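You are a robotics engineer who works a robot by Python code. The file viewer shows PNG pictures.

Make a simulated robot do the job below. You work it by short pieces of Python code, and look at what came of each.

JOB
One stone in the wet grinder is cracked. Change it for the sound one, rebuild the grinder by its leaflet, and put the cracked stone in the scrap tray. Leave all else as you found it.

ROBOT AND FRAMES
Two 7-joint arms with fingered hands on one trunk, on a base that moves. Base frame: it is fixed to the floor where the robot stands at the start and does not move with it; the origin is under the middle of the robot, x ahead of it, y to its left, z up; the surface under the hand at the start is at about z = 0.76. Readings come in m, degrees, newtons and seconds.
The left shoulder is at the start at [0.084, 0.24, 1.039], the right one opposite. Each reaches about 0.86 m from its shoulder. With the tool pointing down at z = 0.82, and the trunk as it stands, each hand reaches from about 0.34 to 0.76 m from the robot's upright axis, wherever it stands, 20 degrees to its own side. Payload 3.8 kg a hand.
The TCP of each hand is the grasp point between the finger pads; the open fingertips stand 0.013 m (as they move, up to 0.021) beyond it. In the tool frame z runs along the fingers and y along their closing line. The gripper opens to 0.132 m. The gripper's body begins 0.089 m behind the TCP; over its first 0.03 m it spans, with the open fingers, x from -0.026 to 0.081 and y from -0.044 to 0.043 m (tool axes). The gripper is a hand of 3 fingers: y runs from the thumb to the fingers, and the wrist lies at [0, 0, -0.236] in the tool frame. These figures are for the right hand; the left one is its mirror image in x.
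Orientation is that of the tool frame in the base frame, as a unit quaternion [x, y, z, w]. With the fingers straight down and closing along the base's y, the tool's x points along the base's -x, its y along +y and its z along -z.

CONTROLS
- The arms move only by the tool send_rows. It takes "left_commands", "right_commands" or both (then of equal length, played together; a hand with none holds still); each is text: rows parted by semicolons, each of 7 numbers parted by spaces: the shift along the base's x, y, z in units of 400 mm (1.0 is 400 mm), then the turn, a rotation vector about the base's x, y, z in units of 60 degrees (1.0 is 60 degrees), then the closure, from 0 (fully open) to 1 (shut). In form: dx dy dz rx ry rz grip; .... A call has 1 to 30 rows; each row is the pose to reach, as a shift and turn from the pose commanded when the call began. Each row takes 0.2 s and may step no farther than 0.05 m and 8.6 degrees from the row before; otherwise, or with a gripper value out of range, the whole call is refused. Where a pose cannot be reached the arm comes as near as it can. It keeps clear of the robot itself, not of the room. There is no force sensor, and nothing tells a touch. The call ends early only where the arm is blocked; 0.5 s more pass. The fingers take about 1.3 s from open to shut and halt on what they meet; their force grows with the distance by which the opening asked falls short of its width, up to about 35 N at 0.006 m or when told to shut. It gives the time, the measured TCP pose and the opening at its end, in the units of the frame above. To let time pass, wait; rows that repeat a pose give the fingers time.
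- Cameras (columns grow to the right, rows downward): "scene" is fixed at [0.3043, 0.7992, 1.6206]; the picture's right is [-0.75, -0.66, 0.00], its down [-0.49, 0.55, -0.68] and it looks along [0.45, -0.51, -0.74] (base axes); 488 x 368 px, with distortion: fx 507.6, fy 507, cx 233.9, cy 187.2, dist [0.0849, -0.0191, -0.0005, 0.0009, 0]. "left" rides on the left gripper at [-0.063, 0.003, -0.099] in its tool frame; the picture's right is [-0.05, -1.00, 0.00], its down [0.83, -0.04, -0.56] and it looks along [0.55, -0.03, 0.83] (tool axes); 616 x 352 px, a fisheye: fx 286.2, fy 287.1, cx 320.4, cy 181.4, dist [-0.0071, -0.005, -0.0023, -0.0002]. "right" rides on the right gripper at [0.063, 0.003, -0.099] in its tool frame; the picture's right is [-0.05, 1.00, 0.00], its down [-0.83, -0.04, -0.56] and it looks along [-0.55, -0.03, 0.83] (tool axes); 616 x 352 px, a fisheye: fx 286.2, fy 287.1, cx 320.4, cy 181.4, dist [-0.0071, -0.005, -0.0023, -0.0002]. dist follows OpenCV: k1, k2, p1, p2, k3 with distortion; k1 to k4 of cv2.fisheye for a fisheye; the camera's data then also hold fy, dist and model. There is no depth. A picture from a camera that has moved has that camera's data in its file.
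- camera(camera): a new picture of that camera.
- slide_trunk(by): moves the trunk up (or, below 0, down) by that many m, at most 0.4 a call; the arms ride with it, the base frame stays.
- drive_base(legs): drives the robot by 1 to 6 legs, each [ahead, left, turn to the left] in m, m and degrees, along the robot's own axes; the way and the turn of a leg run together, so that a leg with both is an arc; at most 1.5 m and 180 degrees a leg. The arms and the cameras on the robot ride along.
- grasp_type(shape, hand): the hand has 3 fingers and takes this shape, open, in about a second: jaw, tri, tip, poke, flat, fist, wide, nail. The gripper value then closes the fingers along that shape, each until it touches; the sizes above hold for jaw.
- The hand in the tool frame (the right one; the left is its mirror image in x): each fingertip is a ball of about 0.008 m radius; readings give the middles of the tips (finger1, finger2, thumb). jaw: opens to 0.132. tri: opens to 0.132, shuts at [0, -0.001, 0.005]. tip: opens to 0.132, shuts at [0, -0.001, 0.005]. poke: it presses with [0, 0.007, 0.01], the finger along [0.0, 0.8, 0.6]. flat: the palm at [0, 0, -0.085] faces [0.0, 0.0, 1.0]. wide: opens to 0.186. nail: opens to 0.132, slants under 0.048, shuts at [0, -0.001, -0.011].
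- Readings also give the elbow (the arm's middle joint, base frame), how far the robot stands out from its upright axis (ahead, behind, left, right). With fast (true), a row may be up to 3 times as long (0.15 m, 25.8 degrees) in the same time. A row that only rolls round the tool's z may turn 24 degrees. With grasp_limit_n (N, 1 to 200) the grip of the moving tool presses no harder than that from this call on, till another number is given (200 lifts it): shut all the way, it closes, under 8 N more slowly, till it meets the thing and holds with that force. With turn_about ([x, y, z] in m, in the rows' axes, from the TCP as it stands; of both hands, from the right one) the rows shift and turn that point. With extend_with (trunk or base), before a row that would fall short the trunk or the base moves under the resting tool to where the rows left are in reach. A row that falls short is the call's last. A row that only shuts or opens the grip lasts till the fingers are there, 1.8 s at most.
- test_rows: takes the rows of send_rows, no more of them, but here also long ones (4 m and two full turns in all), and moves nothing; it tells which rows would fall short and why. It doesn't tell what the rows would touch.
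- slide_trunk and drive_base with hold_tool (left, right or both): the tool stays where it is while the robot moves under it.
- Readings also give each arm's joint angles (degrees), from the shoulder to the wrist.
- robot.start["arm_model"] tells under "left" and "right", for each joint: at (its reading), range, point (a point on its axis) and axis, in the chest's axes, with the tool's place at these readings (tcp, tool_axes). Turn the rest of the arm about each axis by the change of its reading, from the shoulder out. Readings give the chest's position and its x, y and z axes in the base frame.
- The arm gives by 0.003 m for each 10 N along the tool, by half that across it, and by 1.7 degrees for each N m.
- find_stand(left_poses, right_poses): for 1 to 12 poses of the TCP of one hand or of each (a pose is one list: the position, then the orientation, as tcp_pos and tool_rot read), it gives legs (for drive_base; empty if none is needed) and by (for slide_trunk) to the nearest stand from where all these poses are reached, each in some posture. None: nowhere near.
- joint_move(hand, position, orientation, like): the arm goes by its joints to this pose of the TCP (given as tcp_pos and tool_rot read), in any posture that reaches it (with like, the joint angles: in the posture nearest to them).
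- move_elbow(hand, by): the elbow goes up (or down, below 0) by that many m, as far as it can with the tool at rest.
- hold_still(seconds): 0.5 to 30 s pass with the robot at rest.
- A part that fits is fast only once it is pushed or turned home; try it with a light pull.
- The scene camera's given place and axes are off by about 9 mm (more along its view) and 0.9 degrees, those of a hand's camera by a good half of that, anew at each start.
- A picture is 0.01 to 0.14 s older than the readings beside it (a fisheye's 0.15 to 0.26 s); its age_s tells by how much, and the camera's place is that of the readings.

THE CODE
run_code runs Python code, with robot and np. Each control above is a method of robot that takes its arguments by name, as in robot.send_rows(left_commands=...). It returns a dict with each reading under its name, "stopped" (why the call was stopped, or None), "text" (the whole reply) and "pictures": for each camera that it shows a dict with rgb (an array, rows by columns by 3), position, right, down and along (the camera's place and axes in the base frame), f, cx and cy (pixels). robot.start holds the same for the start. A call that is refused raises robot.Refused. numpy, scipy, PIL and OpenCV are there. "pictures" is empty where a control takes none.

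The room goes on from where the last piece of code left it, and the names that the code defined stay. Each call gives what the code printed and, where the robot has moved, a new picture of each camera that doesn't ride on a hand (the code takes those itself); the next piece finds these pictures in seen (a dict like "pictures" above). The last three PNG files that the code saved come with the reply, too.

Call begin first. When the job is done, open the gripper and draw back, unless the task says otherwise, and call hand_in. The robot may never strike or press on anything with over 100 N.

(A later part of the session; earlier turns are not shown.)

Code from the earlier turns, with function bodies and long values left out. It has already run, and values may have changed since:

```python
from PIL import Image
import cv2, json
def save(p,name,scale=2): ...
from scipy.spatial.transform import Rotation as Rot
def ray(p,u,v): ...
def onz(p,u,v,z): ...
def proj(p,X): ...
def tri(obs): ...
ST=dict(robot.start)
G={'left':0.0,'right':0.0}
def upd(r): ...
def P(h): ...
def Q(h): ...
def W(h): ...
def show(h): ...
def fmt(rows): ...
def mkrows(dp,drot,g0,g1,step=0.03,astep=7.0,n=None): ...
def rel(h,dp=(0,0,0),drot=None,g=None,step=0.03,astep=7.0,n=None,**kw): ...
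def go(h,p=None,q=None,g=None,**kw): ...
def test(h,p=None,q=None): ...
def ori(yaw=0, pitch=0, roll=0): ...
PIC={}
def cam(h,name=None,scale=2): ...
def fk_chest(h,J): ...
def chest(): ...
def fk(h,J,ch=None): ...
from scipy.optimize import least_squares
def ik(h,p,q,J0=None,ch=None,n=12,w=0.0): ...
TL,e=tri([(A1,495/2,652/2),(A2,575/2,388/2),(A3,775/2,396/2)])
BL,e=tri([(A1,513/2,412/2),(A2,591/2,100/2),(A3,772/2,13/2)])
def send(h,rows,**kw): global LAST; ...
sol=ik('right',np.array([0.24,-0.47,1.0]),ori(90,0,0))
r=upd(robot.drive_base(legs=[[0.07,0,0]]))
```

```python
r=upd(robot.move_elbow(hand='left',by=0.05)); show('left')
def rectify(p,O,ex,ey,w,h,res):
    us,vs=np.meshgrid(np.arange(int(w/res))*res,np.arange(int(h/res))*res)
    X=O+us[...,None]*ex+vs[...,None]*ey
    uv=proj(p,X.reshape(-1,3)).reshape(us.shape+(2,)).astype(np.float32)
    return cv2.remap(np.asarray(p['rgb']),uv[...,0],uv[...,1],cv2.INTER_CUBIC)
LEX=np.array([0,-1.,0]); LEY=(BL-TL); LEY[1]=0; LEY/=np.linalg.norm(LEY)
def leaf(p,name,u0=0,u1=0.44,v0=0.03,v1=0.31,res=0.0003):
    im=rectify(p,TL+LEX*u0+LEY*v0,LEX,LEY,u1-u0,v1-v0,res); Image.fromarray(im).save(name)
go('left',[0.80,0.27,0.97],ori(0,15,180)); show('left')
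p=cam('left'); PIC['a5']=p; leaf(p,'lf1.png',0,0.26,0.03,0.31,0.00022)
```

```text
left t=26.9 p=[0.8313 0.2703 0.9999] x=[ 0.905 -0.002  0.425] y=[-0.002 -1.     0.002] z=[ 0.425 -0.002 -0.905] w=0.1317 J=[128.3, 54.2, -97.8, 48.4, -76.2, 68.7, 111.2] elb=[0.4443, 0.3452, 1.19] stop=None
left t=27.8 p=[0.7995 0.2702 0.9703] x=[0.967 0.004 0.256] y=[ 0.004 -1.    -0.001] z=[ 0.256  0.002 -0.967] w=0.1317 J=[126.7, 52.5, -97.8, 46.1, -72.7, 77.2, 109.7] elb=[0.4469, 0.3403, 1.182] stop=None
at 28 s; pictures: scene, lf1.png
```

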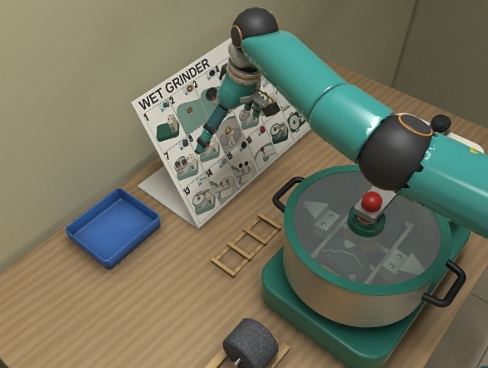

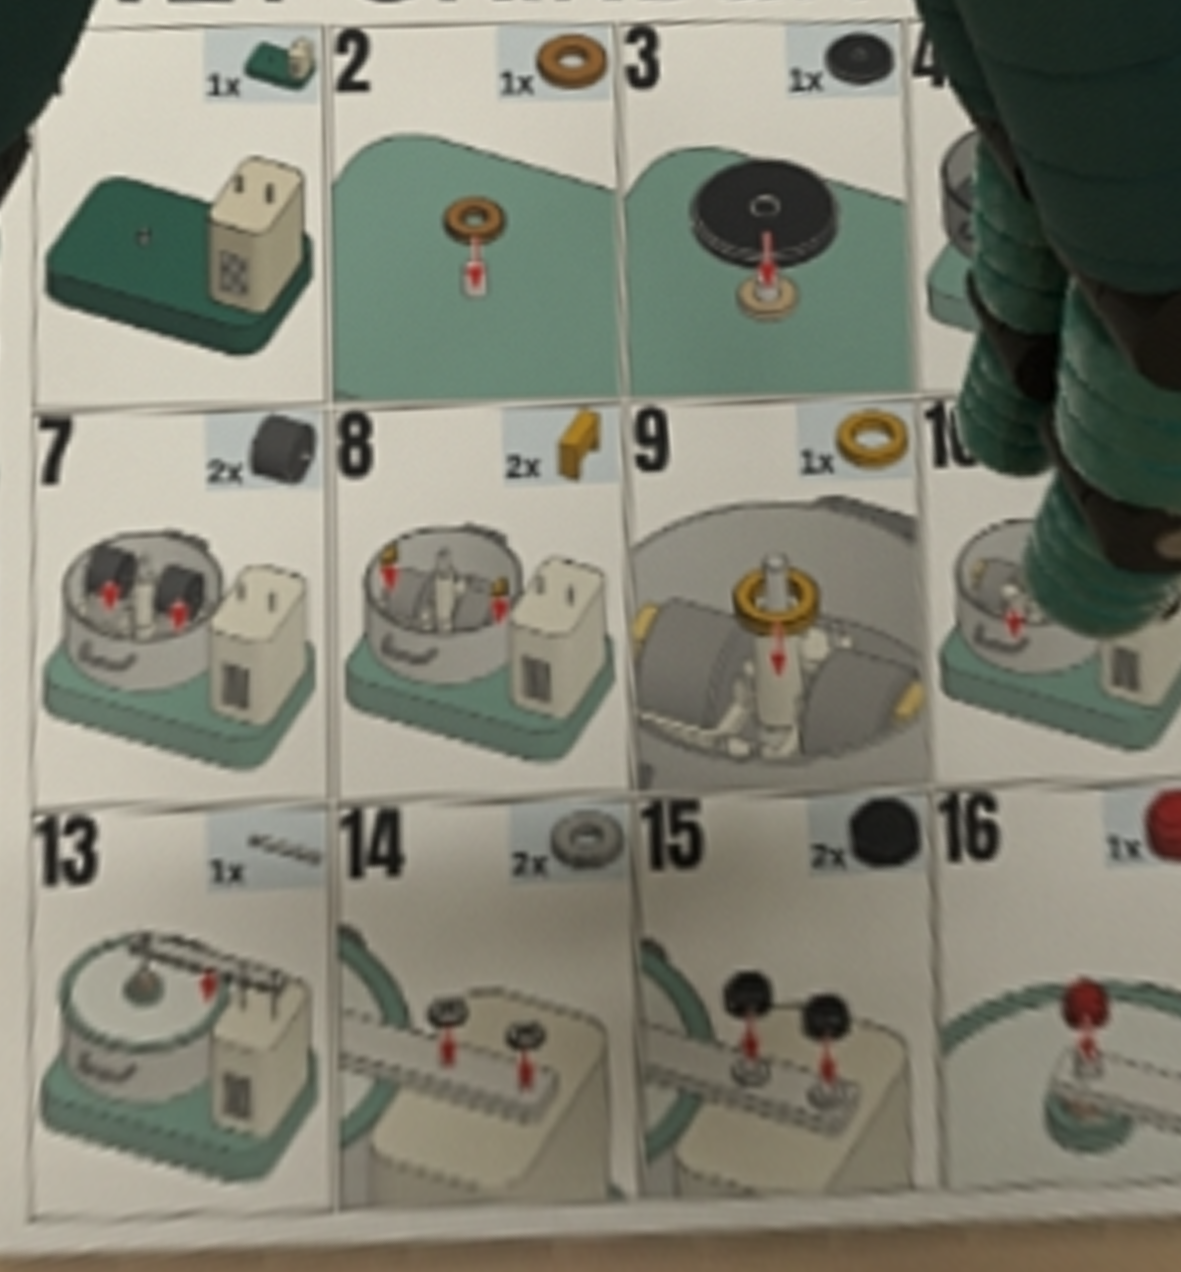

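```python
go('left',[0.815,0.25,0.925],ori(0,20,180)); show('left')
p=cam('left'); PIC['a6']=p; leaf(p,'lf1.png',0,0.29,0.11,0.31,0.0002)
go('left',[0.80,0.2,0.97],ori(0,20,180)); show('left')
test('left',[0.80,0.05,0.95],ori(0,20,180))
```

```text
left t=28.6 p=[0.8136 0.2495 0.9262] x=[ 0.939 -0.001  0.343] y=[ 0.001 -1.    -0.004] z=[ 0.343  0.004 -0.939] w=0.1317 J=[123.3, 52.6, -98.7, 52.8, -76.8, 66.8, 116.1] elb=[0.4476, 0.346, 1.1646] stop=None
left t=29.6 p=[0.8    0.1994 0.9698] x=[ 0.939 -0.001  0.343] y=[ 0.001 -1.    -0.004] z=[ 0.343  0.004 -0.939] w=0.1317 J=[128.6, 50.6, -98.3, 56.3, -77.4, 71.0, 122.5] elb=[0.4524, 0.3273, 1.1911] stop=None
every row is in reach
left fingertips at the last pose, as now bent (base frame): [[0.79, -0.024, 0.941], [0.813, -0.024, 0.95], [0.801, 0.125, 0.945]]
at 30 s; pictures: scene, lf1.png
```

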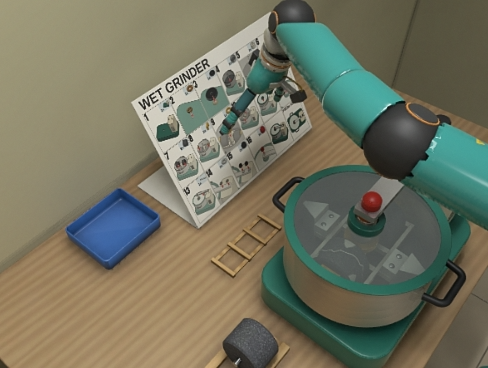

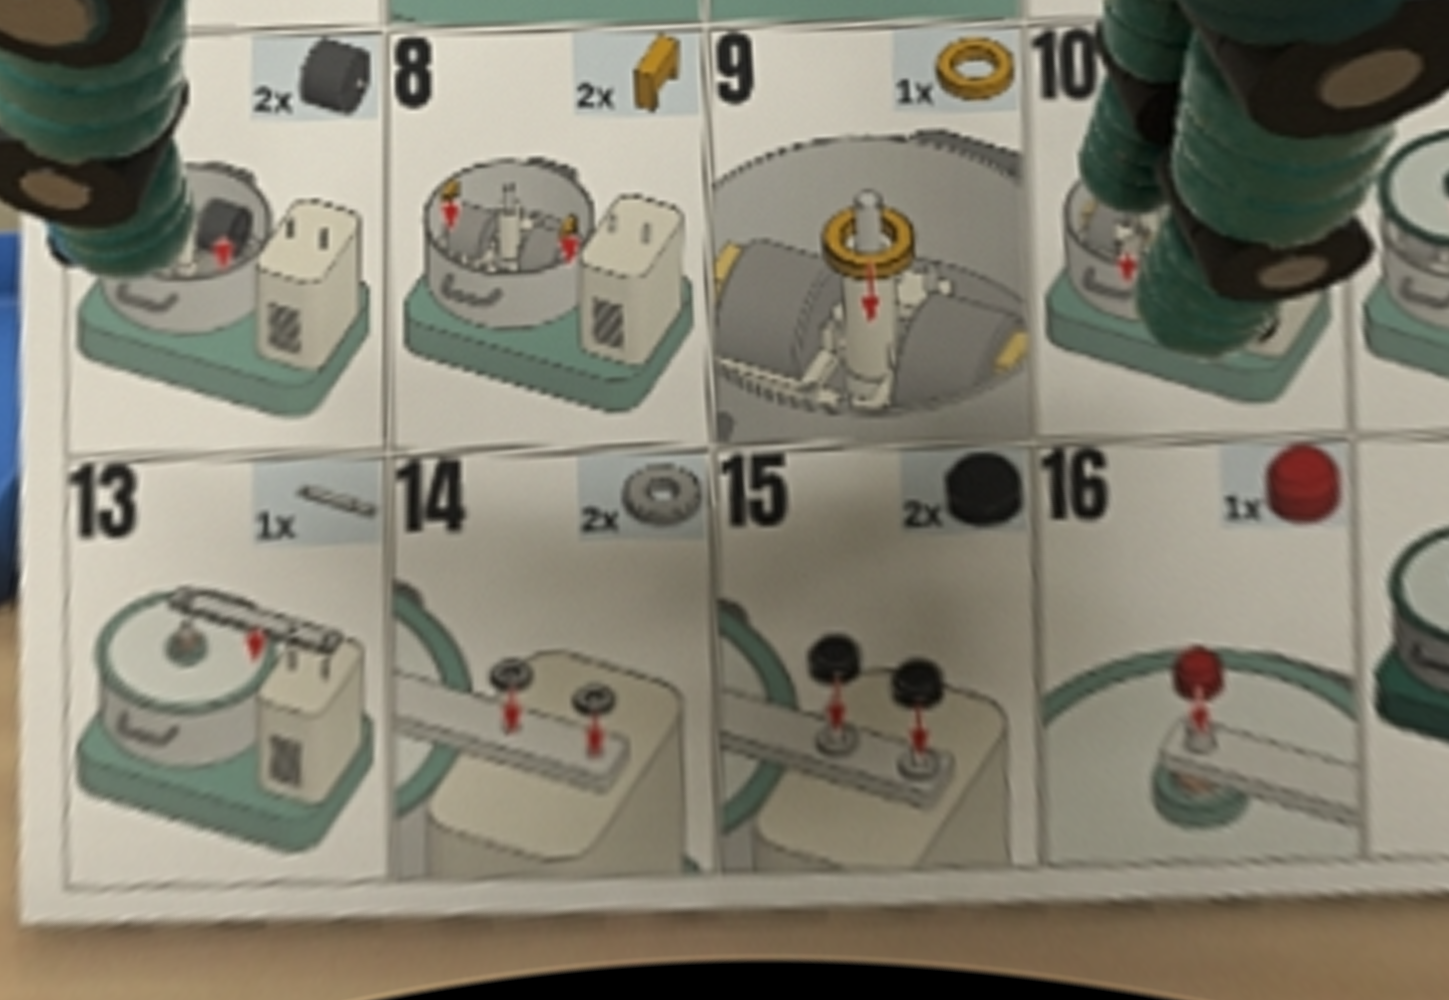

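```python
go('left',[0.80,0.07,0.98],ori(0,20,180)); show('left')
p=cam('left'); PIC['a7']=p; leaf(p,'lf1.png',0.19,0.44,0.03,0.31,0.00022)
go('left',[0.815,0.09,0.935],ori(0,22,180)); show('left')
p=cam('left'); PIC['a8']=p; leaf(p,'lf2.png',0.19,0.44,0.11,0.31,0.00018)
```

```text
left t=31.2 p=[0.7996 0.0724 0.9785] x=[0.938 0.001 0.347] y=[-0.001 -1.     0.006] z=[ 0.347 -0.006 -0.938] w=0.1317 J=[131.0, 33.4, -96.6, 44.7, -77.4, 74.1, 128.9] elb=[0.466, 0.2304, 1.1856] stop=None
left t=32.1 p=[0.816  0.0892 0.9367] x=[ 0.932 -0.003  0.364] y=[-0.005 -1.     0.003] z=[ 0.364 -0.005 -0.932] w=0.1317 J=[126.8, 33.7, -97.5, 44.4, -79.3, 69.2, 128.0] elb=[0.47, 0.2362, 1.1615] stop=None
at 32 s; pictures: scene, lf1.png, lf2.png
```

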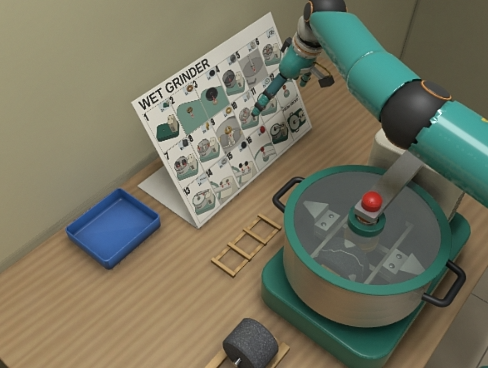

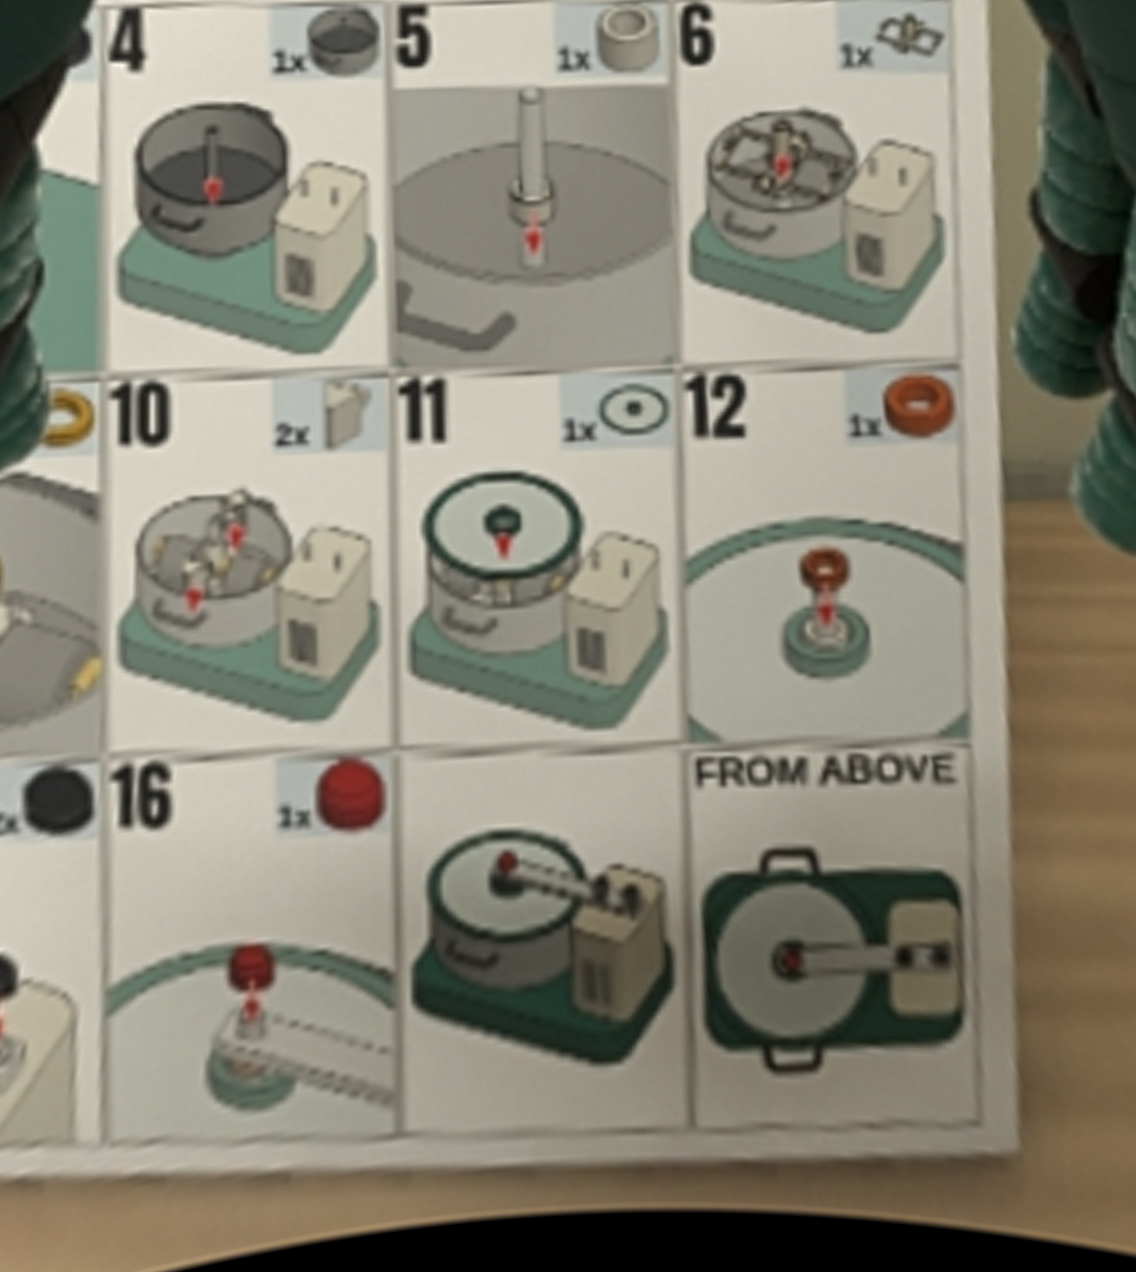

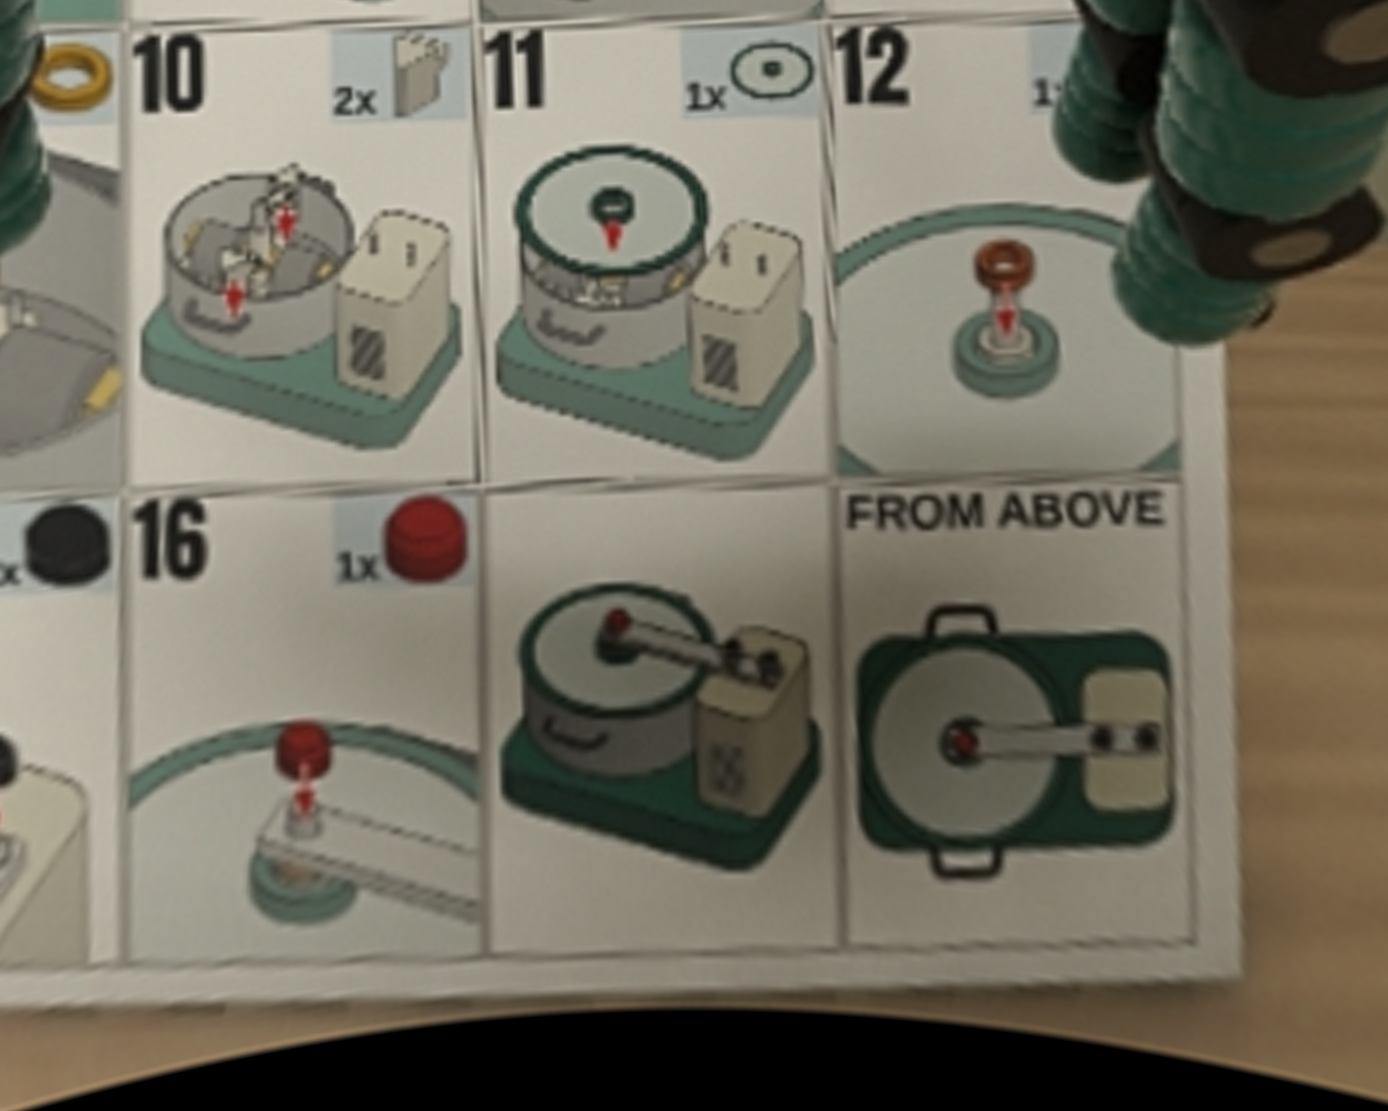

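```python
go('left',[0.77,0.15,1.10],ori(0,22,180))
r=upd(robot.slide_trunk(by=0.12)); show('left'); show('right'); print(ST['trunk travel left (down, up)'],ST['chest position'])
go('left',[0.56,0.25,1.17],ori(0,5,180))
go('left',[0.46,0.20,1.14],ori(0,0,180)); show('left')
cam('left','c1')
```

```text
left t=35.8 p=[0.765  0.1507 1.2096] x=[0.917 0.004 0.399] y=[ 0.004 -1.    -0.001] z=[ 0.399  0.003 -0.917] w=0.1317 J=[118.5, 24.5, -84.9, 14.3, -80.9, 86.2, 105.4] elb=[0.3937, 0.1973, 1.3241] stop=None
right t=35.8 p=[ 0.3919 -0.3302  1.2252] x=[-1.  0.  0.] y=[0.    1.    0.002] z=[ 0.     0.002 -1.   ] w=0.1317 J=[106.5, 93.3, -58.2, 109.6, 123.0, -114.9, -40.0] elb=[0.201, -0.5154, 1.3235] stop=None
[-0.482, 0.0] [0.0522, 0.0008, 1.1839]
short by [-0.0028 -0.0024  0.0047]
left t=39.4 p=[0.461  0.199  1.1412] x=[1. 0. 0.] y=[ 0.    -1.     0.006] z=[ 0.    -0.006 -1.   ] w=0.1317 J=[118.3, 73.4, -85.4, 109.5, -61.7, 91.8, 150.3] elb=[0.2871, 0.4423, 1.3549] stop=None
at 39 s; pictures: scene, c1.png
```

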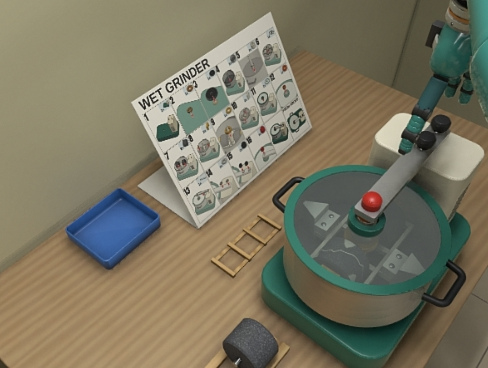

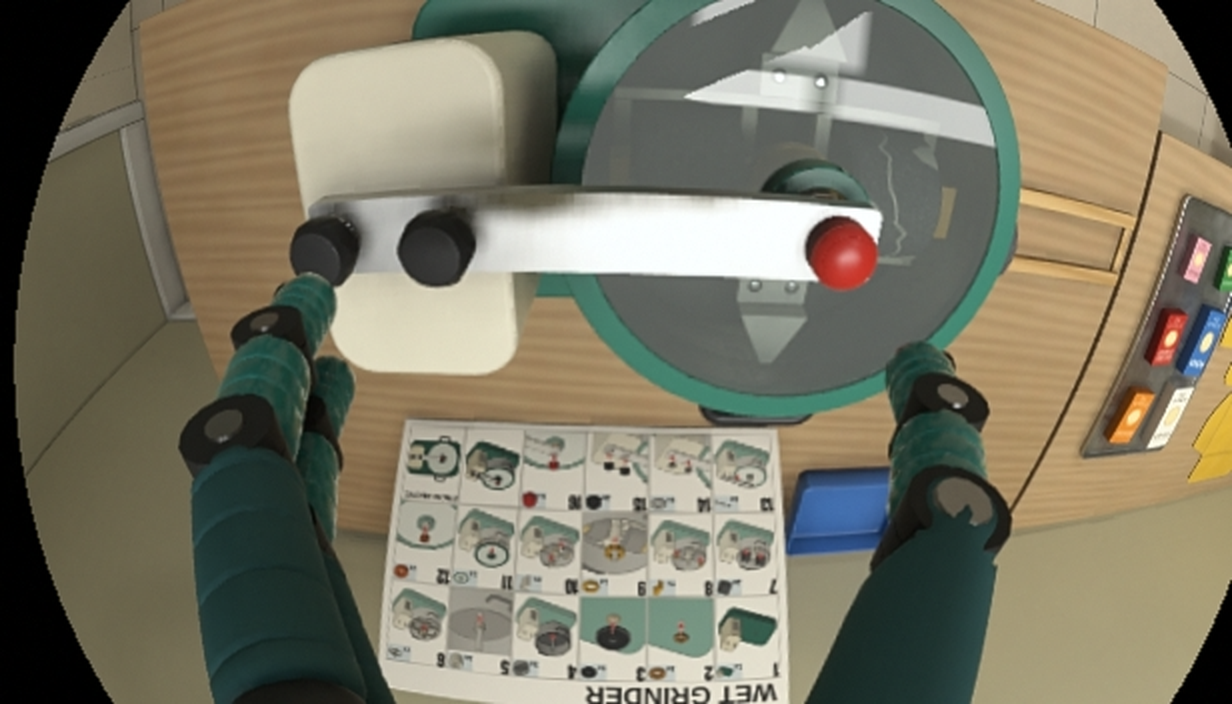

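```python
CAL=[]
def snap(h,name=None,scale=2):
    r=robot.hold_still(seconds=0.5); upd(r)
    p=dict(robot.camera(camera=h)['pictures'][h]); p['tcp']=P(h); p['rot']=Q(h); p['hand']=h
    if name: PIC[name]=p; save(p,name+'.png',scale)
    return p
ims=[]
for yaw,pos in [(180,(0.47,0.18,1.11)),(180,(0.45,0.27,1.20)),(135,(0.48,0.17,1.12)),(90,(0.48,0.2,1.12)),(90,(0.50,0.12,1.19)),(45,(0.48,0.17,1.12)),(0,(0.49,0.17,1.11)),(0,(0.56,0.22,1.19)),(-45,(0.48,0.17,1.12)),(-90,(0.48,0.2,1.12))]:
    go('left',pos,ori(yaw),astep=8); p=snap('left'); CAL.append(p); ims.append(p['rgb']); print(yaw,P('left'),ST['left_joint angles'])
Image.fromarray(np.vstack([np.hstack(ims[i:i+2]) for i in (0,2,4)])).save('m1.png')
Image.fromarray(np.vstack([np.hstack(ims[i:i+2]) for i in (6,8)])).save('m2.png')
```

```text
180 [0.4695 0.1789 1.1092] [115.6, 69.3, -86.5, 109.3, -64.3, 88.4, 152.1]
180 [0.4503 0.2715 1.1997] [120.8, 82.4, -82.2, 104.4, -59.4, 103.0, 140.7]
135 [0.4814 0.1721 1.1207] [112.1, 66.8, -80.4, 106.0, -65.9, 92.5, 108.0]
90 [0.4787 0.1999 1.1209] [108.1, 71.1, -75.8, 107.3, -67.0, 94.8, 60.8]
90 [0.4993 0.1175 1.1915] [116.9, 55.6, -74.0, 91.1, -63.6, 102.3, 64.3]
45 [0.4799 0.1713 1.1192] [105.0, 65.7, -70.3, 106.2, -69.2, 97.7, 20.7]
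0 [0.4904 0.1704 1.1095] [100.3, 63.4, -66.5, 104.4, -72.5, 99.3, -24.8]
0 [0.5592 0.2205 1.1892] [111.0, 61.4, -73.2, 78.8, -70.3, 106.6, -44.9]
-45 [0.4807 0.1702 1.1188] [103.0, 64.9, -68.6, 105.9, -70.3, 98.3, -69.4]
-90 [0.48   0.1991 1.1212] [98.8, 68.3, -63.7, 106.7, -71.2, 101.2, -116.9]
at 59 s; pictures: scene, m1.png, m2.png
```

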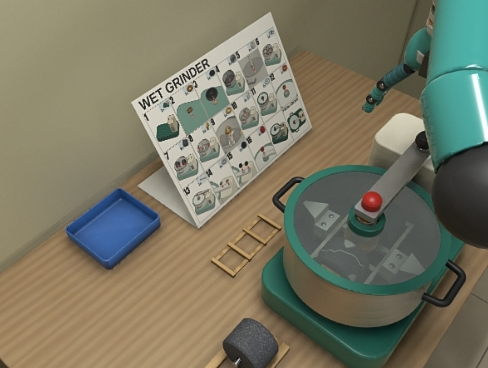

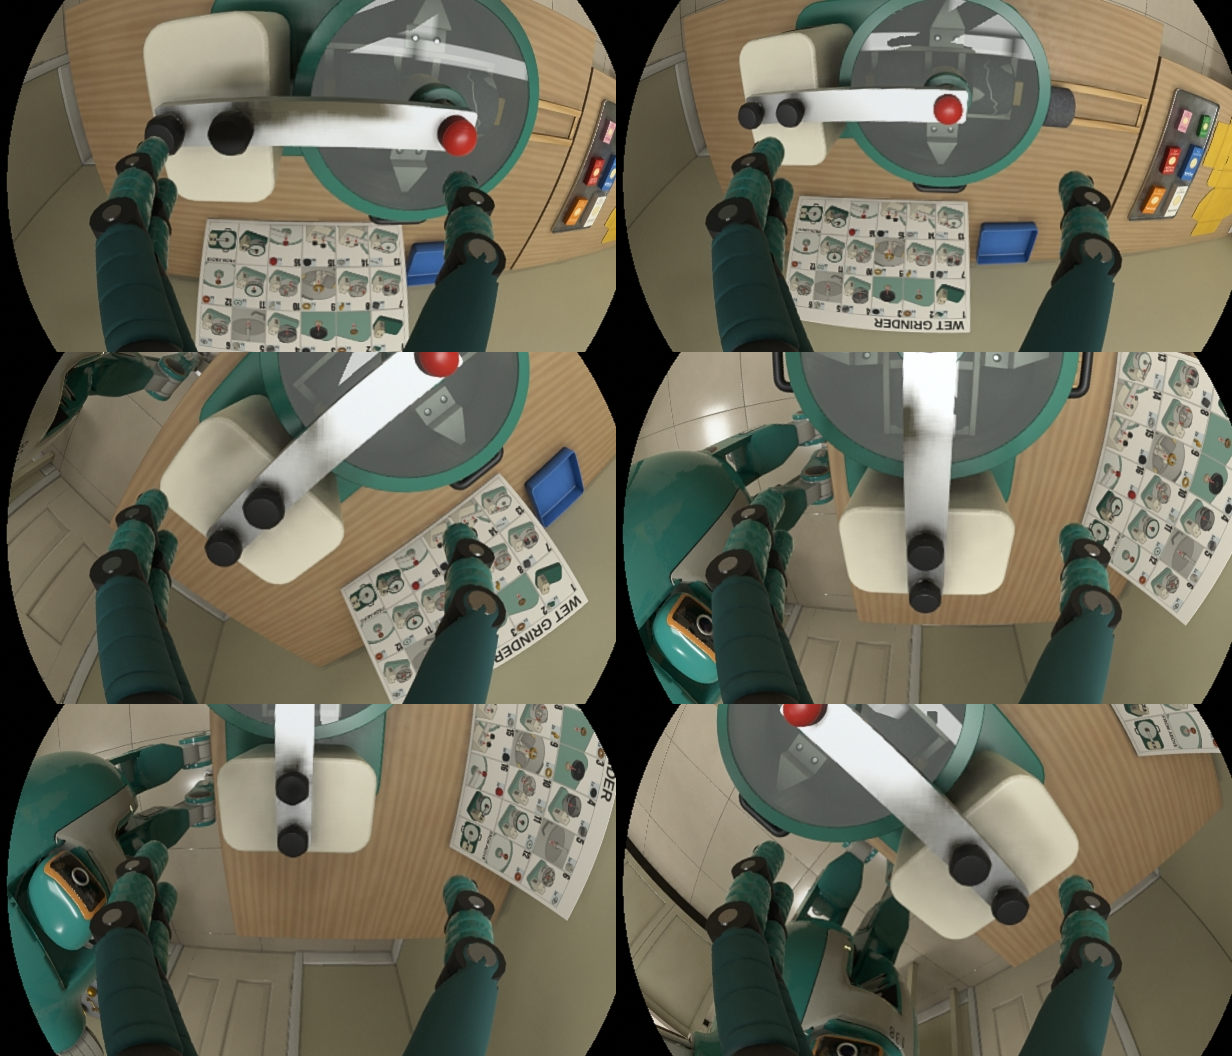

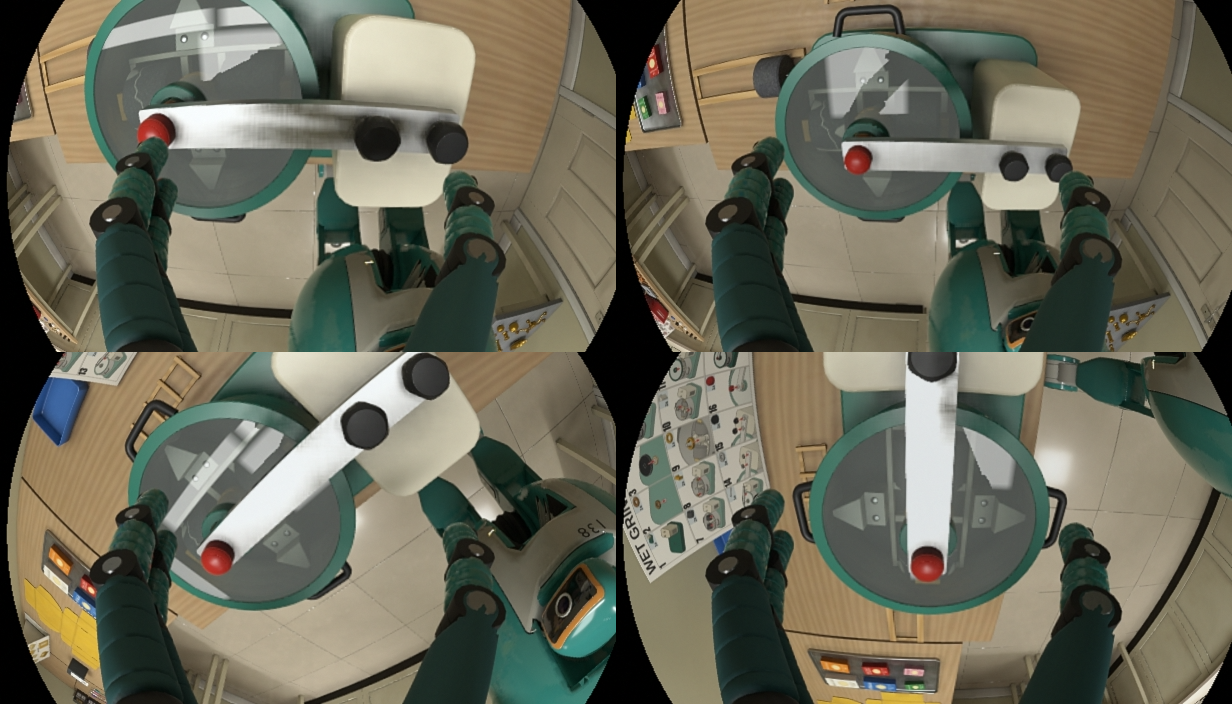

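```python
import itertools
views=CAL+[PIC[k] for k in ('a1','a2','a3','a4','a5','a7','c1')]
# finger mask (open hand)
FM=np.full((352,616),255,np.uint8)
cv2.fillPoly(FM,[np.array([(135,130),(175,130),(185,200),(180,270),(205,352),(85,352),(80,210)]),np.array([(435,165),(480,165),(515,250),(500,352),(395,352),(430,270)])],0)
yy,xx=np.mgrid[:352,:616]; FM[np.hypot(xx-320.4,yy-181.4)>300]=0
sift=cv2.SIFT_create(nfeatures=3000,contrastThreshold=0.02,enable_precise_upscale=True) if 'enable_precise_upscale' in cv2.SIFT_create.__doc__ else cv2.SIFT_create(nfeatures=3000,contrastThreshold=0.02)
def camray(p,uv):
    x=(uv[:,0]-p['cx'])/p['f']; y=(uv[:,1]-p['cy'])/p['fy']; td=np.hypot(x,y); k=p['dist']; th=td.copy()
    for _ in range(20): th=td/(1+k[0]*th**2+k[1]*th**4+k[2]*th**6+k[3]*th**8)
    s=np.sin(th)/np.maximum(td,1e-9); return np.stack([x*s,y*s,np.cos(th)],-1)
def axes(p):
    M=np.array([p['right'],p['down'],p['along']]).T; u,s,vt=np.linalg.svd(M); return u@vt
def pairs(views):
    F=[]
    for p in views:
        k,d=sift.detectAndCompute(cv2.cvtColor(np.asarray(p['rgb']),cv2.COLOR_RGB2GRAY),FM); F.append((np.array([x.pt for x in k]),d))
    bf=cv2.BFMatcher(); out=[]
    for i,j in itertools.combinations(range(len(views)),2):
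        m=[a for a,b in bf.knnMatch(F[i][1],F[j][1],k=2) if a.distance<0.7*b.distance]
        if len(m)<5: continue
        a=camray(views[i],F[i][0][[x.queryIdx for x in m]]); b=camray(views[j],F[j][0][[x.trainIdx for x in m]])
        A=a@axes(views[i]).T;B=b@axes(views[j]).T; t=np.array(views[j]['position'])-views[i]['position']
        for u,v,aa,bb in zip(A,B,a,b):
            s,*_=np.linalg.lstsq(np.stack([u,-v],1),t,rcond=None)
            if s.min()<0.08 or s.max()>1.3: continue
            X=views[i]['position']+u*s[0]; e=np.linalg.norm(u*s[0]-v*s[1]-t)/s.mean()
            if e<0.04 and X[0]>0.3 and 0.7<X[2]<1.1: out.append((i,j,aa,bb))
    return out
PR=pairs(views); print(len(PR))
from collections import Counter
print(Counter((a[0],a[1]) for a in PR).most_common(60))
# blobs
def blob(p,X,kind,r=0.03):
    im=np.asarray(p['rgb']).astype(int); uv=proj(p,X)[0]
    if not(15<uv[0]<600 and 20<uv[1]<335): return None
    m=((im[...,0]>1.8*im[...,1])&(im[...,0]>50)) if kind=='red' else ((im.max(-1)<75)&(np.abs(im[...,0]-im[...,1])<10))
    m=cv2.morphologyEx(m.astype(np.uint8),cv2.MORPH_OPEN,np.ones((5,5),np.uint8))
    n,lab,st,c=cv2.connectedComponentsWithStats(m)
    k=1+np.argmin(np.linalg.norm(c[1:]-uv,axis=1))
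    if np.linalg.norm(c[k]-uv)>25: return None
    return c[k],st[k]
for i,p in enumerate(CAL):
    print(i,[ (None if b is None else (b[0].round(1),b[1])) for b in (blob(p,[0.478,0.28,1.032],'red'),blob(p,[0.48,0.115,1.04],'k'),blob(p,[0.48,0.063,1.04],'k'))])
```

```text
8695
[((13, 14), 392), ((0, 16), 316), ((1, 16), 287), ((0, 1), 228), ((3, 4), 216), ((1, 11), 211), ((12, 16), 209), ((11, 12), 201), ((12, 14), 198), ((1, 12), 195), ((0, 12), 175), ((11, 16), 175), ((0, 4), 164), ((12, 13), 163), ((0, 3), 162), ((2, 16), 162), ((3, 16), 162), ((0, 2), 158), ((1, 2), 145), ((4, 16), 141), ((0, 11), 139), ((2, 12), 138), ((3, 11), 136), ((0, 9), 134), ((2, 11), 131), ((1, 9), 128), ((10, 11), 127), ((1, 10), 124), ((3, 12), 122), ((1, 4), 121), ((9, 16), 118), ((11, 14), 116), ((1, 3), 114), ((0, 15), 107), ((4, 11), 100), ((2, 3), 95), ((14, 16), 94), ((9, 12), 93), ((15, 16), 90), ((12, 15), 86), ((1, 14), 80), ((10, 16), 79), ((1, 15), 77), ((11, 13), 76), ((0, 14), 74), ((2, 4), 74), ((3, 9), 70), ((9, 11), 68), ((4, 12), 67), ((10, 12), 66), ((3, 14), 62), ((0, 10), 60), ((1, 13), 58), ((2, 15), 57), ((13, 16), 56), ((10, 14), 55), ((2, 9), 54), ((9, 14), 54), ((9, 15), 53), ((2, 14), 52)]
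0 [(array([458.5, 136.6]), array([ 441,  117,   36,   39, 1014], dtype=int32)), (array([234.9, 127.4]), array([ 208,  102,   62,   53, 2045], dtype=int32)), (array([168. , 129.1]), array([ 145,  111,   43,   43, 1114], dtype=int32))]
1 [(array([331.7, 109.6]), array([318,  95,  28,  29, 607], dtype=int32)), (array([174.1, 111.8]), array([160,  98,  29,  29, 662], dtype=int32)), (array([135.1, 114.6]), array([123, 102,  26,  27, 567], dtype=int32))]
2 [None, (array([264.3, 154.1]), array([ 243,  131,   42,   46, 1490], dtype=int32)), (array([224. , 193.4]), array([ 206,  173,   36,   41, 1174], dtype=int32))]
3 [None, (array([308.8, 197.7]), array([ 291,  177,   37,   42, 1253], dtype=int32)), (array([308.6, 243.1]), array([293, 224,  32,  37, 888], dtype=int32))]
4 [None, (array([291.7,  82.1]), array([276,  63,  33,  38, 974], dtype=int32)), (array([292.5, 136. ]), array([278, 119,  30,  34, 828], dtype=int32))]
5 [None, (array([352.4, 159.2]), array([ 333,  138,   42,   44, 1491], dtype=int32)), (array([392.6, 200.5]), array([ 375,  181,   37,   40, 1150], dtype=int32))]
6 [(array([154.7, 128.1]), array([138, 115,  33,  27, 633], dtype=int32)), None, None]
7 [(array([241.5, 160. ]), array([229, 146,  26,  28, 560], dtype=int32)), (array([397.2, 165.9]), array([384, 152,  28,  29, 660], dtype=int32)), (array([441.2, 166.4]), array([429, 154,  27,  28, 544], dtype=int32))]
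8 [(array([216. , 206.7]), array([201, 190,  31,  33, 726], dtype=int32)), None, None]
9 [(array([310.8, 214.3]), array([296, 201,  31,  29, 716], dtype=int32)), None, None]
at 59 s; pictures: none, as the robot has not moved
```

```python
def bundle(views,PR,extra=[],sig_t=0.0005,sig_r=0.002,maxper=25,x0=None):
    rng=np.random.default_rng(0); by={}
    for a in PR: by.setdefault((a[0],a[1]),[]).append(a)
    sel=[]
    for k,v in by.items():
        sel+= [v[i] for i in rng.permutation(len(v))[:maxper]]
    sel+=extra
    I=np.array([a[0] for a in sel]);J=np.array([a[1] for a in sel]);a=np.array([x[2] for x in sel]);b=np.array([x[3] for x in sel])
    M=np.array([axes(p) for p in views]); O=np.array([p['position'] for p in views]); n=len(views)
    def f(x):
        Rd=Rot.from_rotvec(x[:3]).as_matrix(); v=x[6:].reshape(n,6)
        Mi=Rot.from_rotvec(v[:,:3]*sig_r).as_matrix()@M@Rd; Oi=O+M@x[3:6]+v[:,3:]*sig_t
        A=np.einsum('nij,nj->ni',Mi[I],a);B=np.einsum('nij,nj->ni',Mi[J],b);t=Oi[J]-Oi[I]; t/=np.linalg.norm(t,axis=1)[:,None]
        num=np.einsum('ni,ni->n',np.cross(A,B),t); den=np.sqrt((np.cross(B,t)**2).sum(1)+(np.cross(A,t)**2).sum(1))
        e=num/den*286/0.5
        e=np.sign(e)*np.sqrt(2*np.log1p(e*e/2))
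        return np.r_[e*0.6,x[6:],x[:3]/0.01,x[3:6]/0.005]
    r=least_squares(f,np.zeros(6+6*n) if x0 is None else x0,x_scale=np.r_[[.01]*3,[.005]*3,[1]*(6*n)])
    C=np.linalg.inv(r.jac.T@r.jac)
    print('rot deg',np.degrees(r.x[:3]),'+-',np.degrees(np.sqrt(np.diag(C)[:3])),'t mm',r.x[3:6]*1000,'+-',np.sqrt(np.diag(C)[3:6])*1000,'med px',np.median(np.abs(r.fun[:len(sel)]))/0.6*0.5,'viewdev',r.x[6:].reshape(n,6).std(0))
    return r.x
xb=bundle(views,PR)
DELTA={'left':xb[:6].copy(),'right':np.zeros(6)}
def corr(p,h='left'):
    if p.get('corr'): return p
    q=dict(p); M=axes(p); d=DELTA[p.get('hand',h)]; M2=M@Rot.from_rotvec(d[:3]).as_matrix()
    q['position']=np.array(p['position'])+M@d[3:]; q['right'],q['down'],q['along']=M2.T; q['corr']=True; return q
for nm,idx,X,kind in [('red',[0,1,7,8],[0.478,0.28,1.032],'red'),('k1',[1,2,3,4,5,7],[0.48,0.115,1.04],'k'),('k2',[1,2,3,4,5,7],[0.48,0.063,1.04],'k')]:
    ob=[(CAL[i],*blob(CAL[i],X,kind)[0]) for i in idx]
    print(nm,tri(ob)); print('   ',tri([(corr(p),u,v) for p,u,v in ob]))
```

```text
rot deg [ 0.2743  0.7568 -0.3399] +- [0.0546 0.0553 0.066 ] t mm [ 4.8031 -1.0933 -9.4952] +- [0.3398 1.1296 1.2809] med px 0.15759545917771287 viewdev [0.6443 1.4295 0.9432 0.7274 0.501  0.6753]
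red (array([0.4792, 0.288 , 1.0389]), array([0.0095, 0.0031, 0.0089, 0.0037]))
    (array([0.4754, 0.2934, 1.0316]), array([0.0007, 0.0008, 0.0015, 0.0019]))
k1 (array([0.4757, 0.1287, 1.0451]), array([0.006 , 0.0039, 0.0042, 0.0077, 0.0044, 0.0102]))
    (array([0.4801, 0.1247, 1.0352]), array([0.0014, 0.0009, 0.001 , 0.0006, 0.0018, 0.0014]))
k2 (array([0.4768, 0.0777, 1.044 ]), array([0.0065, 0.0029, 0.0041, 0.0082, 0.0049, 0.0105]))
    (array([0.482 , 0.0698, 1.0341]), array([0.0018, 0.001 , 0.0009, 0.0011, 0.0022, 0.0018]))
at 59 s; pictures: none, as the robot has not moved
```

```python
def circ(c,r,n=48,ax=(0,0,1)):
    ax=np.array(ax,float); ax/=np.linalg.norm(ax); u=np.cross(ax,[1,0,0] if abs(ax[0])<.9 else [0,1,0]); u/=np.linalg.norm(u); v=np.cross(ax,u)
    t=np.linspace(0,2*np.pi,n+1); return np.array(c)+r*(np.cos(t)[:,None]*u+np.sin(t)[:,None]*v)
def crop(p,box=None,s=4,lines=(),pts=(),gamma=1.0,grid=True):
    im=np.asarray(p['rgb']); 
    if box is None: box=(0,0,im.shape[1],im.shape[0])
    x0,y0,x1,y1=[int(round(b)) for b in box]
    Mx=np.array([[s,0,-x0*s+(s-1)/2],[0,s,-y0*s+(s-1)/2]],float)
    c=cv2.warpAffine(im,Mx,(int((x1-x0)*s),int((y1-y0)*s)),flags=cv2.INTER_CUBIC)
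    if gamma!=1: c=(255*(c/255.)**gamma).astype(np.uint8)
    c=np.ascontiguousarray(c); cols=[(0,255,255),(255,0,255),(255,255,0),(0,255,0),(255,128,0),(80,120,255)]
    for i,Lx in enumerate(lines):
        uv=(proj(p,Lx)-[x0,y0])*s+(s-1)/2
        cv2.polylines(c,[np.round(uv*16).astype(np.int32)],False,cols[i%6],1,cv2.LINE_AA,4)
    for X in pts:
        uv=(proj(p,X)[0]-[x0,y0])*s+(s-1)/2; cv2.drawMarker(c,tuple(int(round(a)) for a in uv),(0,255,0),cv2.MARKER_CROSS,10,1)
    if grid:
        st=10 if s>=5 else (20 if s>=3 else 50)
        for u in range((x0//st+1)*st,x1,st):
            X=int((u-x0)*s+(s-1)/2); cv2.line(c,(X,0),(X,6),(255,255,0),1); cv2.putText(c,str(u),(X-12,17),cv2.FONT_HERSHEY_PLAIN,0.8,(255,255,0),1)
        for v in range((y0//st+1)*st,y1,st):
            Y=int((v-y0)*s+(s-1)/2); cv2.line(c,(0,Y),(6,Y),(255,255,0),1); cv2.putText(c,str(v),(8,Y+4),cv2.FONT_HERSHEY_PLAIN,0.8,(255,255,0),1)
    return c
def around(p,X,hw=40,hh=None,s=6,**k):
    uv=proj(p,X)[0]; hh=hh or hw; u,v=int(uv[0]),int(uv[1]); return crop(p,(u-hw,v-hh,u+hw,v+hh),s,**k)
def out(name,*rows):
    rows=[np.hstack(r) if isinstance(r,(list,tuple)) else r for r in rows]; w=max(r.shape[1] for r in rows)
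    Image.fromarray(np.vstack([np.pad(r,((0,0),(0,w-r.shape[1]),(0,0))) for r in rows])).save(name+'.png')
def ballline(p,X,r=0.008):
    return circ(X,r,ax=np.array(X)-p['position'])
def tips(p,ft=None):
    ft=ft if ft is not None else ST[p['hand']+'_fingertips']; return [p['tcp']+p['rot'].apply(f) for f in ft]
p=corr(CAL[7]); T=tips(p)
out('m1',[around(p,T[0],45,55,lines=[ballline(p,t) for t in T]),around(p,T[2],45,55,lines=[ballline(p,t) for t in T])])
out('m2',[around(corr(CAL[i]),[0.48,0.125,1.035],40,s=5,gamma=0.6) for i in (0,2,3)],[around(corr(CAL[i]),[0.48,0.125,1.035],40,s=5,gamma=0.6) for i in (5,6,8)])
```

```text
at 59 s; pictures: m1.png, m2.png
```

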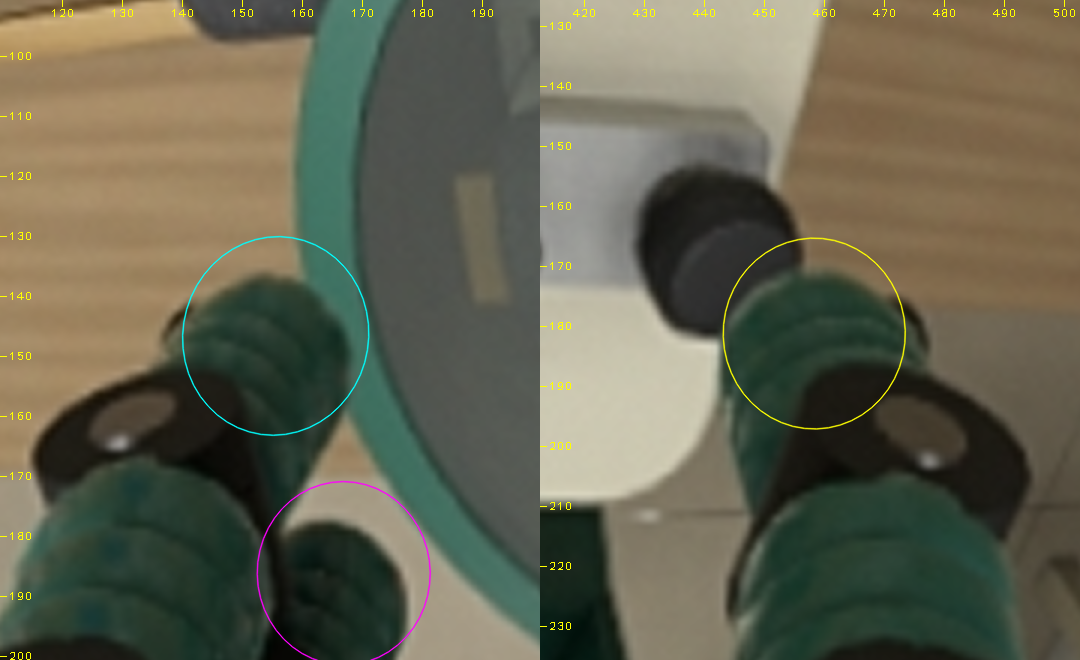

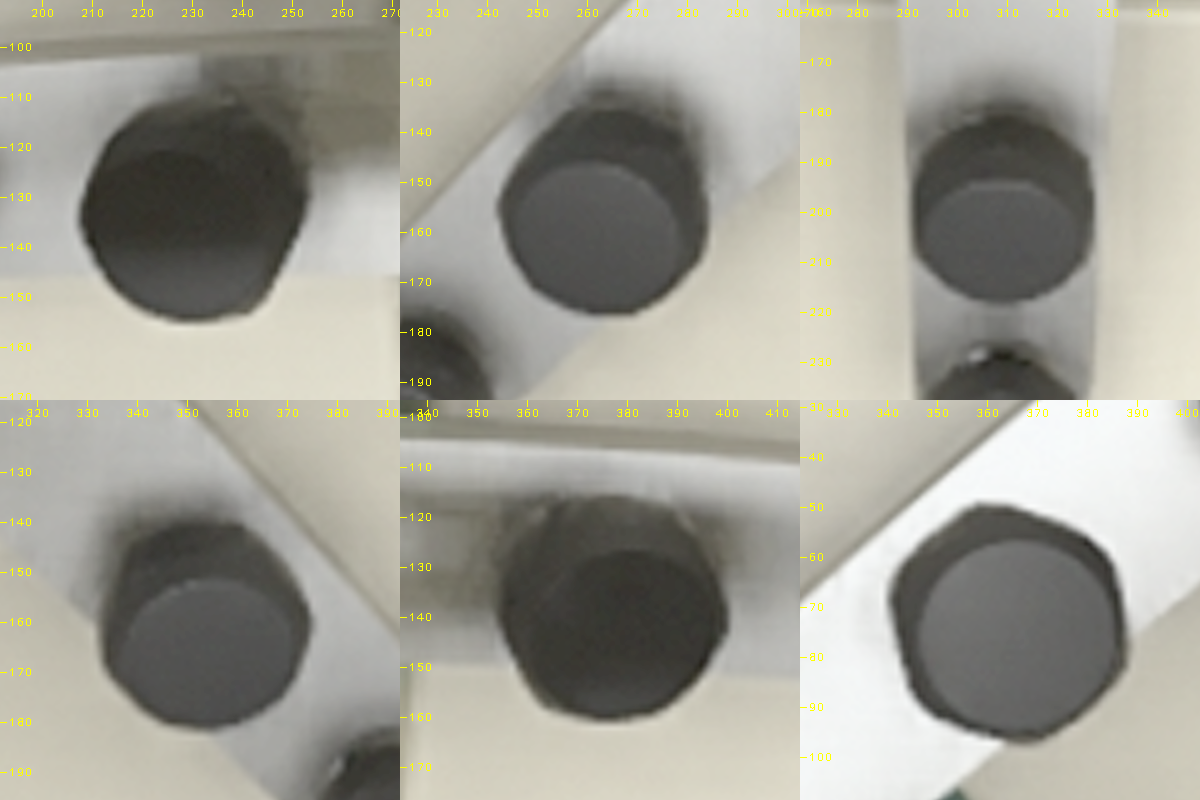

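```python
from scipy.ndimage import map_coordinates, gaussian_filter
def chan(p,kind):
    im=np.asarray(p['rgb']).astype(float)
    if kind=='teal': c=im[...,1]-im[...,0]
    elif kind=='red': c=im[...,0]-im[...,1]
    elif kind=='yel': c=(im[...,0]+im[...,1])/2-im[...,2]
    elif kind=='log': c=40*np.log(im.mean(-1)+8)
    else: c=im.mean(-1)
    return gaussian_filter(c,0.6)
def edges(p,C,kind='gray',search=4,thr=3,sign=0,mask=None,ch=None):
    # C: closed/open 3D polyline; returns idx, uv, normals
    uv=proj(p,C); t=np.gradient(uv,axis=0); t/=np.linalg.norm(t,axis=1)[:,None]+1e-9; nrm=np.stack([t[:,1],-t[:,0]],1)
    cen=proj(p,C.mean(0))[0]
    if ((uv-cen)*nrm).sum()<0: nrm=-nrm
    ch=chan(p,kind) if ch is None else ch; s=np.arange(-search,search+.01,0.25); R=[]
    mk=FM if mask is None else mask
    for i,(q,n) in enumerate(zip(uv,nrm)):
        if not(6<q[0]<609 and 6<q[1]<345) or not mk[int(q[1]),int(q[0])]: continue
        pts=q+s[:,None]*n; g=np.gradient(map_coordinates(ch,[pts[:,1],pts[:,0]],order=3,mode='nearest',prefilter=False))*4
        g=np.abs(g) if sign==0 else g*sign
        k=np.argmax(g)
        if g[k]<thr or k in(0,len(s)-1): continue
        d=(g[k-1]-g[k+1])/(2*(g[k-1]-2*g[k]+g[k+1])-1e-9)
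        R.append((i,*(pts[k]+n*d*.25),*n))
    return np.array(R).reshape(-1,5)
def fitcirc(ps,c,r,kind='gray',sign=0,searches=(5,3,2),thr=3,fix=(),n=60,mask=None,verbose=True,ax=(0,0,1)):
    x=np.r_[c,r].astype(float); chs=[chan(p,kind) for p in ps]; free=[i for i in range(4) if i not in fix]
    for se in searches:
        E=[edges(p,circ(x[:3],x[3],n,ax),kind,se,thr,sign,mask,ch) for p,ch in zip(ps,chs)]
        def f(y):
            z=x.copy(); z[free]=y; C=circ(z[:3],z[3],n,ax)
            return np.concatenate([((proj(p,C[e[:,0].astype(int)])-e[:,1:3])*e[:,3:5]).sum(1) for p,e in zip(ps,E) if len(e)])
        rr=least_squares(f,x[free],loss='cauchy',f_scale=0.7,x_scale=0.001); x[free]=rr.x
    if verbose: print('circle',x,'n',[len(e) for e in E],'med',np.median(np.abs(rr.fun)).round(2))
    return x,E
CC=[corr(p) for p in CAL]
p=CC[1]; print([onz(p,u,v,0.975) for u,v in [(229,80),(431,80),(331,187)]])
print([tri([(CC[9],u,v),(CC[1],u2,v2)]) for u,v,u2,v2 in [(258,148.5,316,131),]])
k1,_=fitcirc([CC[i] for i in (2,3,4,5,8)],[0.480,0.125,1.044],0.0125,'log',-1,searches=(3,2,2),thr=1)
out('m2',[around(CC[i],[0.48,0.125,1.035],40,s=5,gamma=0.6,lines=[circ(k1[:3],k1[3])]) for i in (0,2,3)],[around(CC[i],[0.48,0.125,1.035],40,s=5,gamma=0.6,lines=[circ(k1[:3],k1[3])]) for i in (5,6,8)])
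out('m1',[crop(CC[i],s=1,lines=[circ([0.475,0.293,0.975],0.125)]) for i in (1,6)],[crop(CC[i],s=1,lines=[circ([0.475,0.293,0.975],0.125)]) for i in (8,9)])
```

```text
[array([0.4628, 0.1722, 0.975 ]), array([0.4436, 0.4161, 0.975 ]), array([0.6086, 0.3072, 0.975 ])]
[(array([0.5402, 0.2811, 0.9365]), array([0.0017, 0.0017]))]
circle [0.4795 0.1261 1.047  0.0122] n [57, 32, 48, 40, 61] med 0.54
at 59 s; pictures: m2.png, m1.png
```

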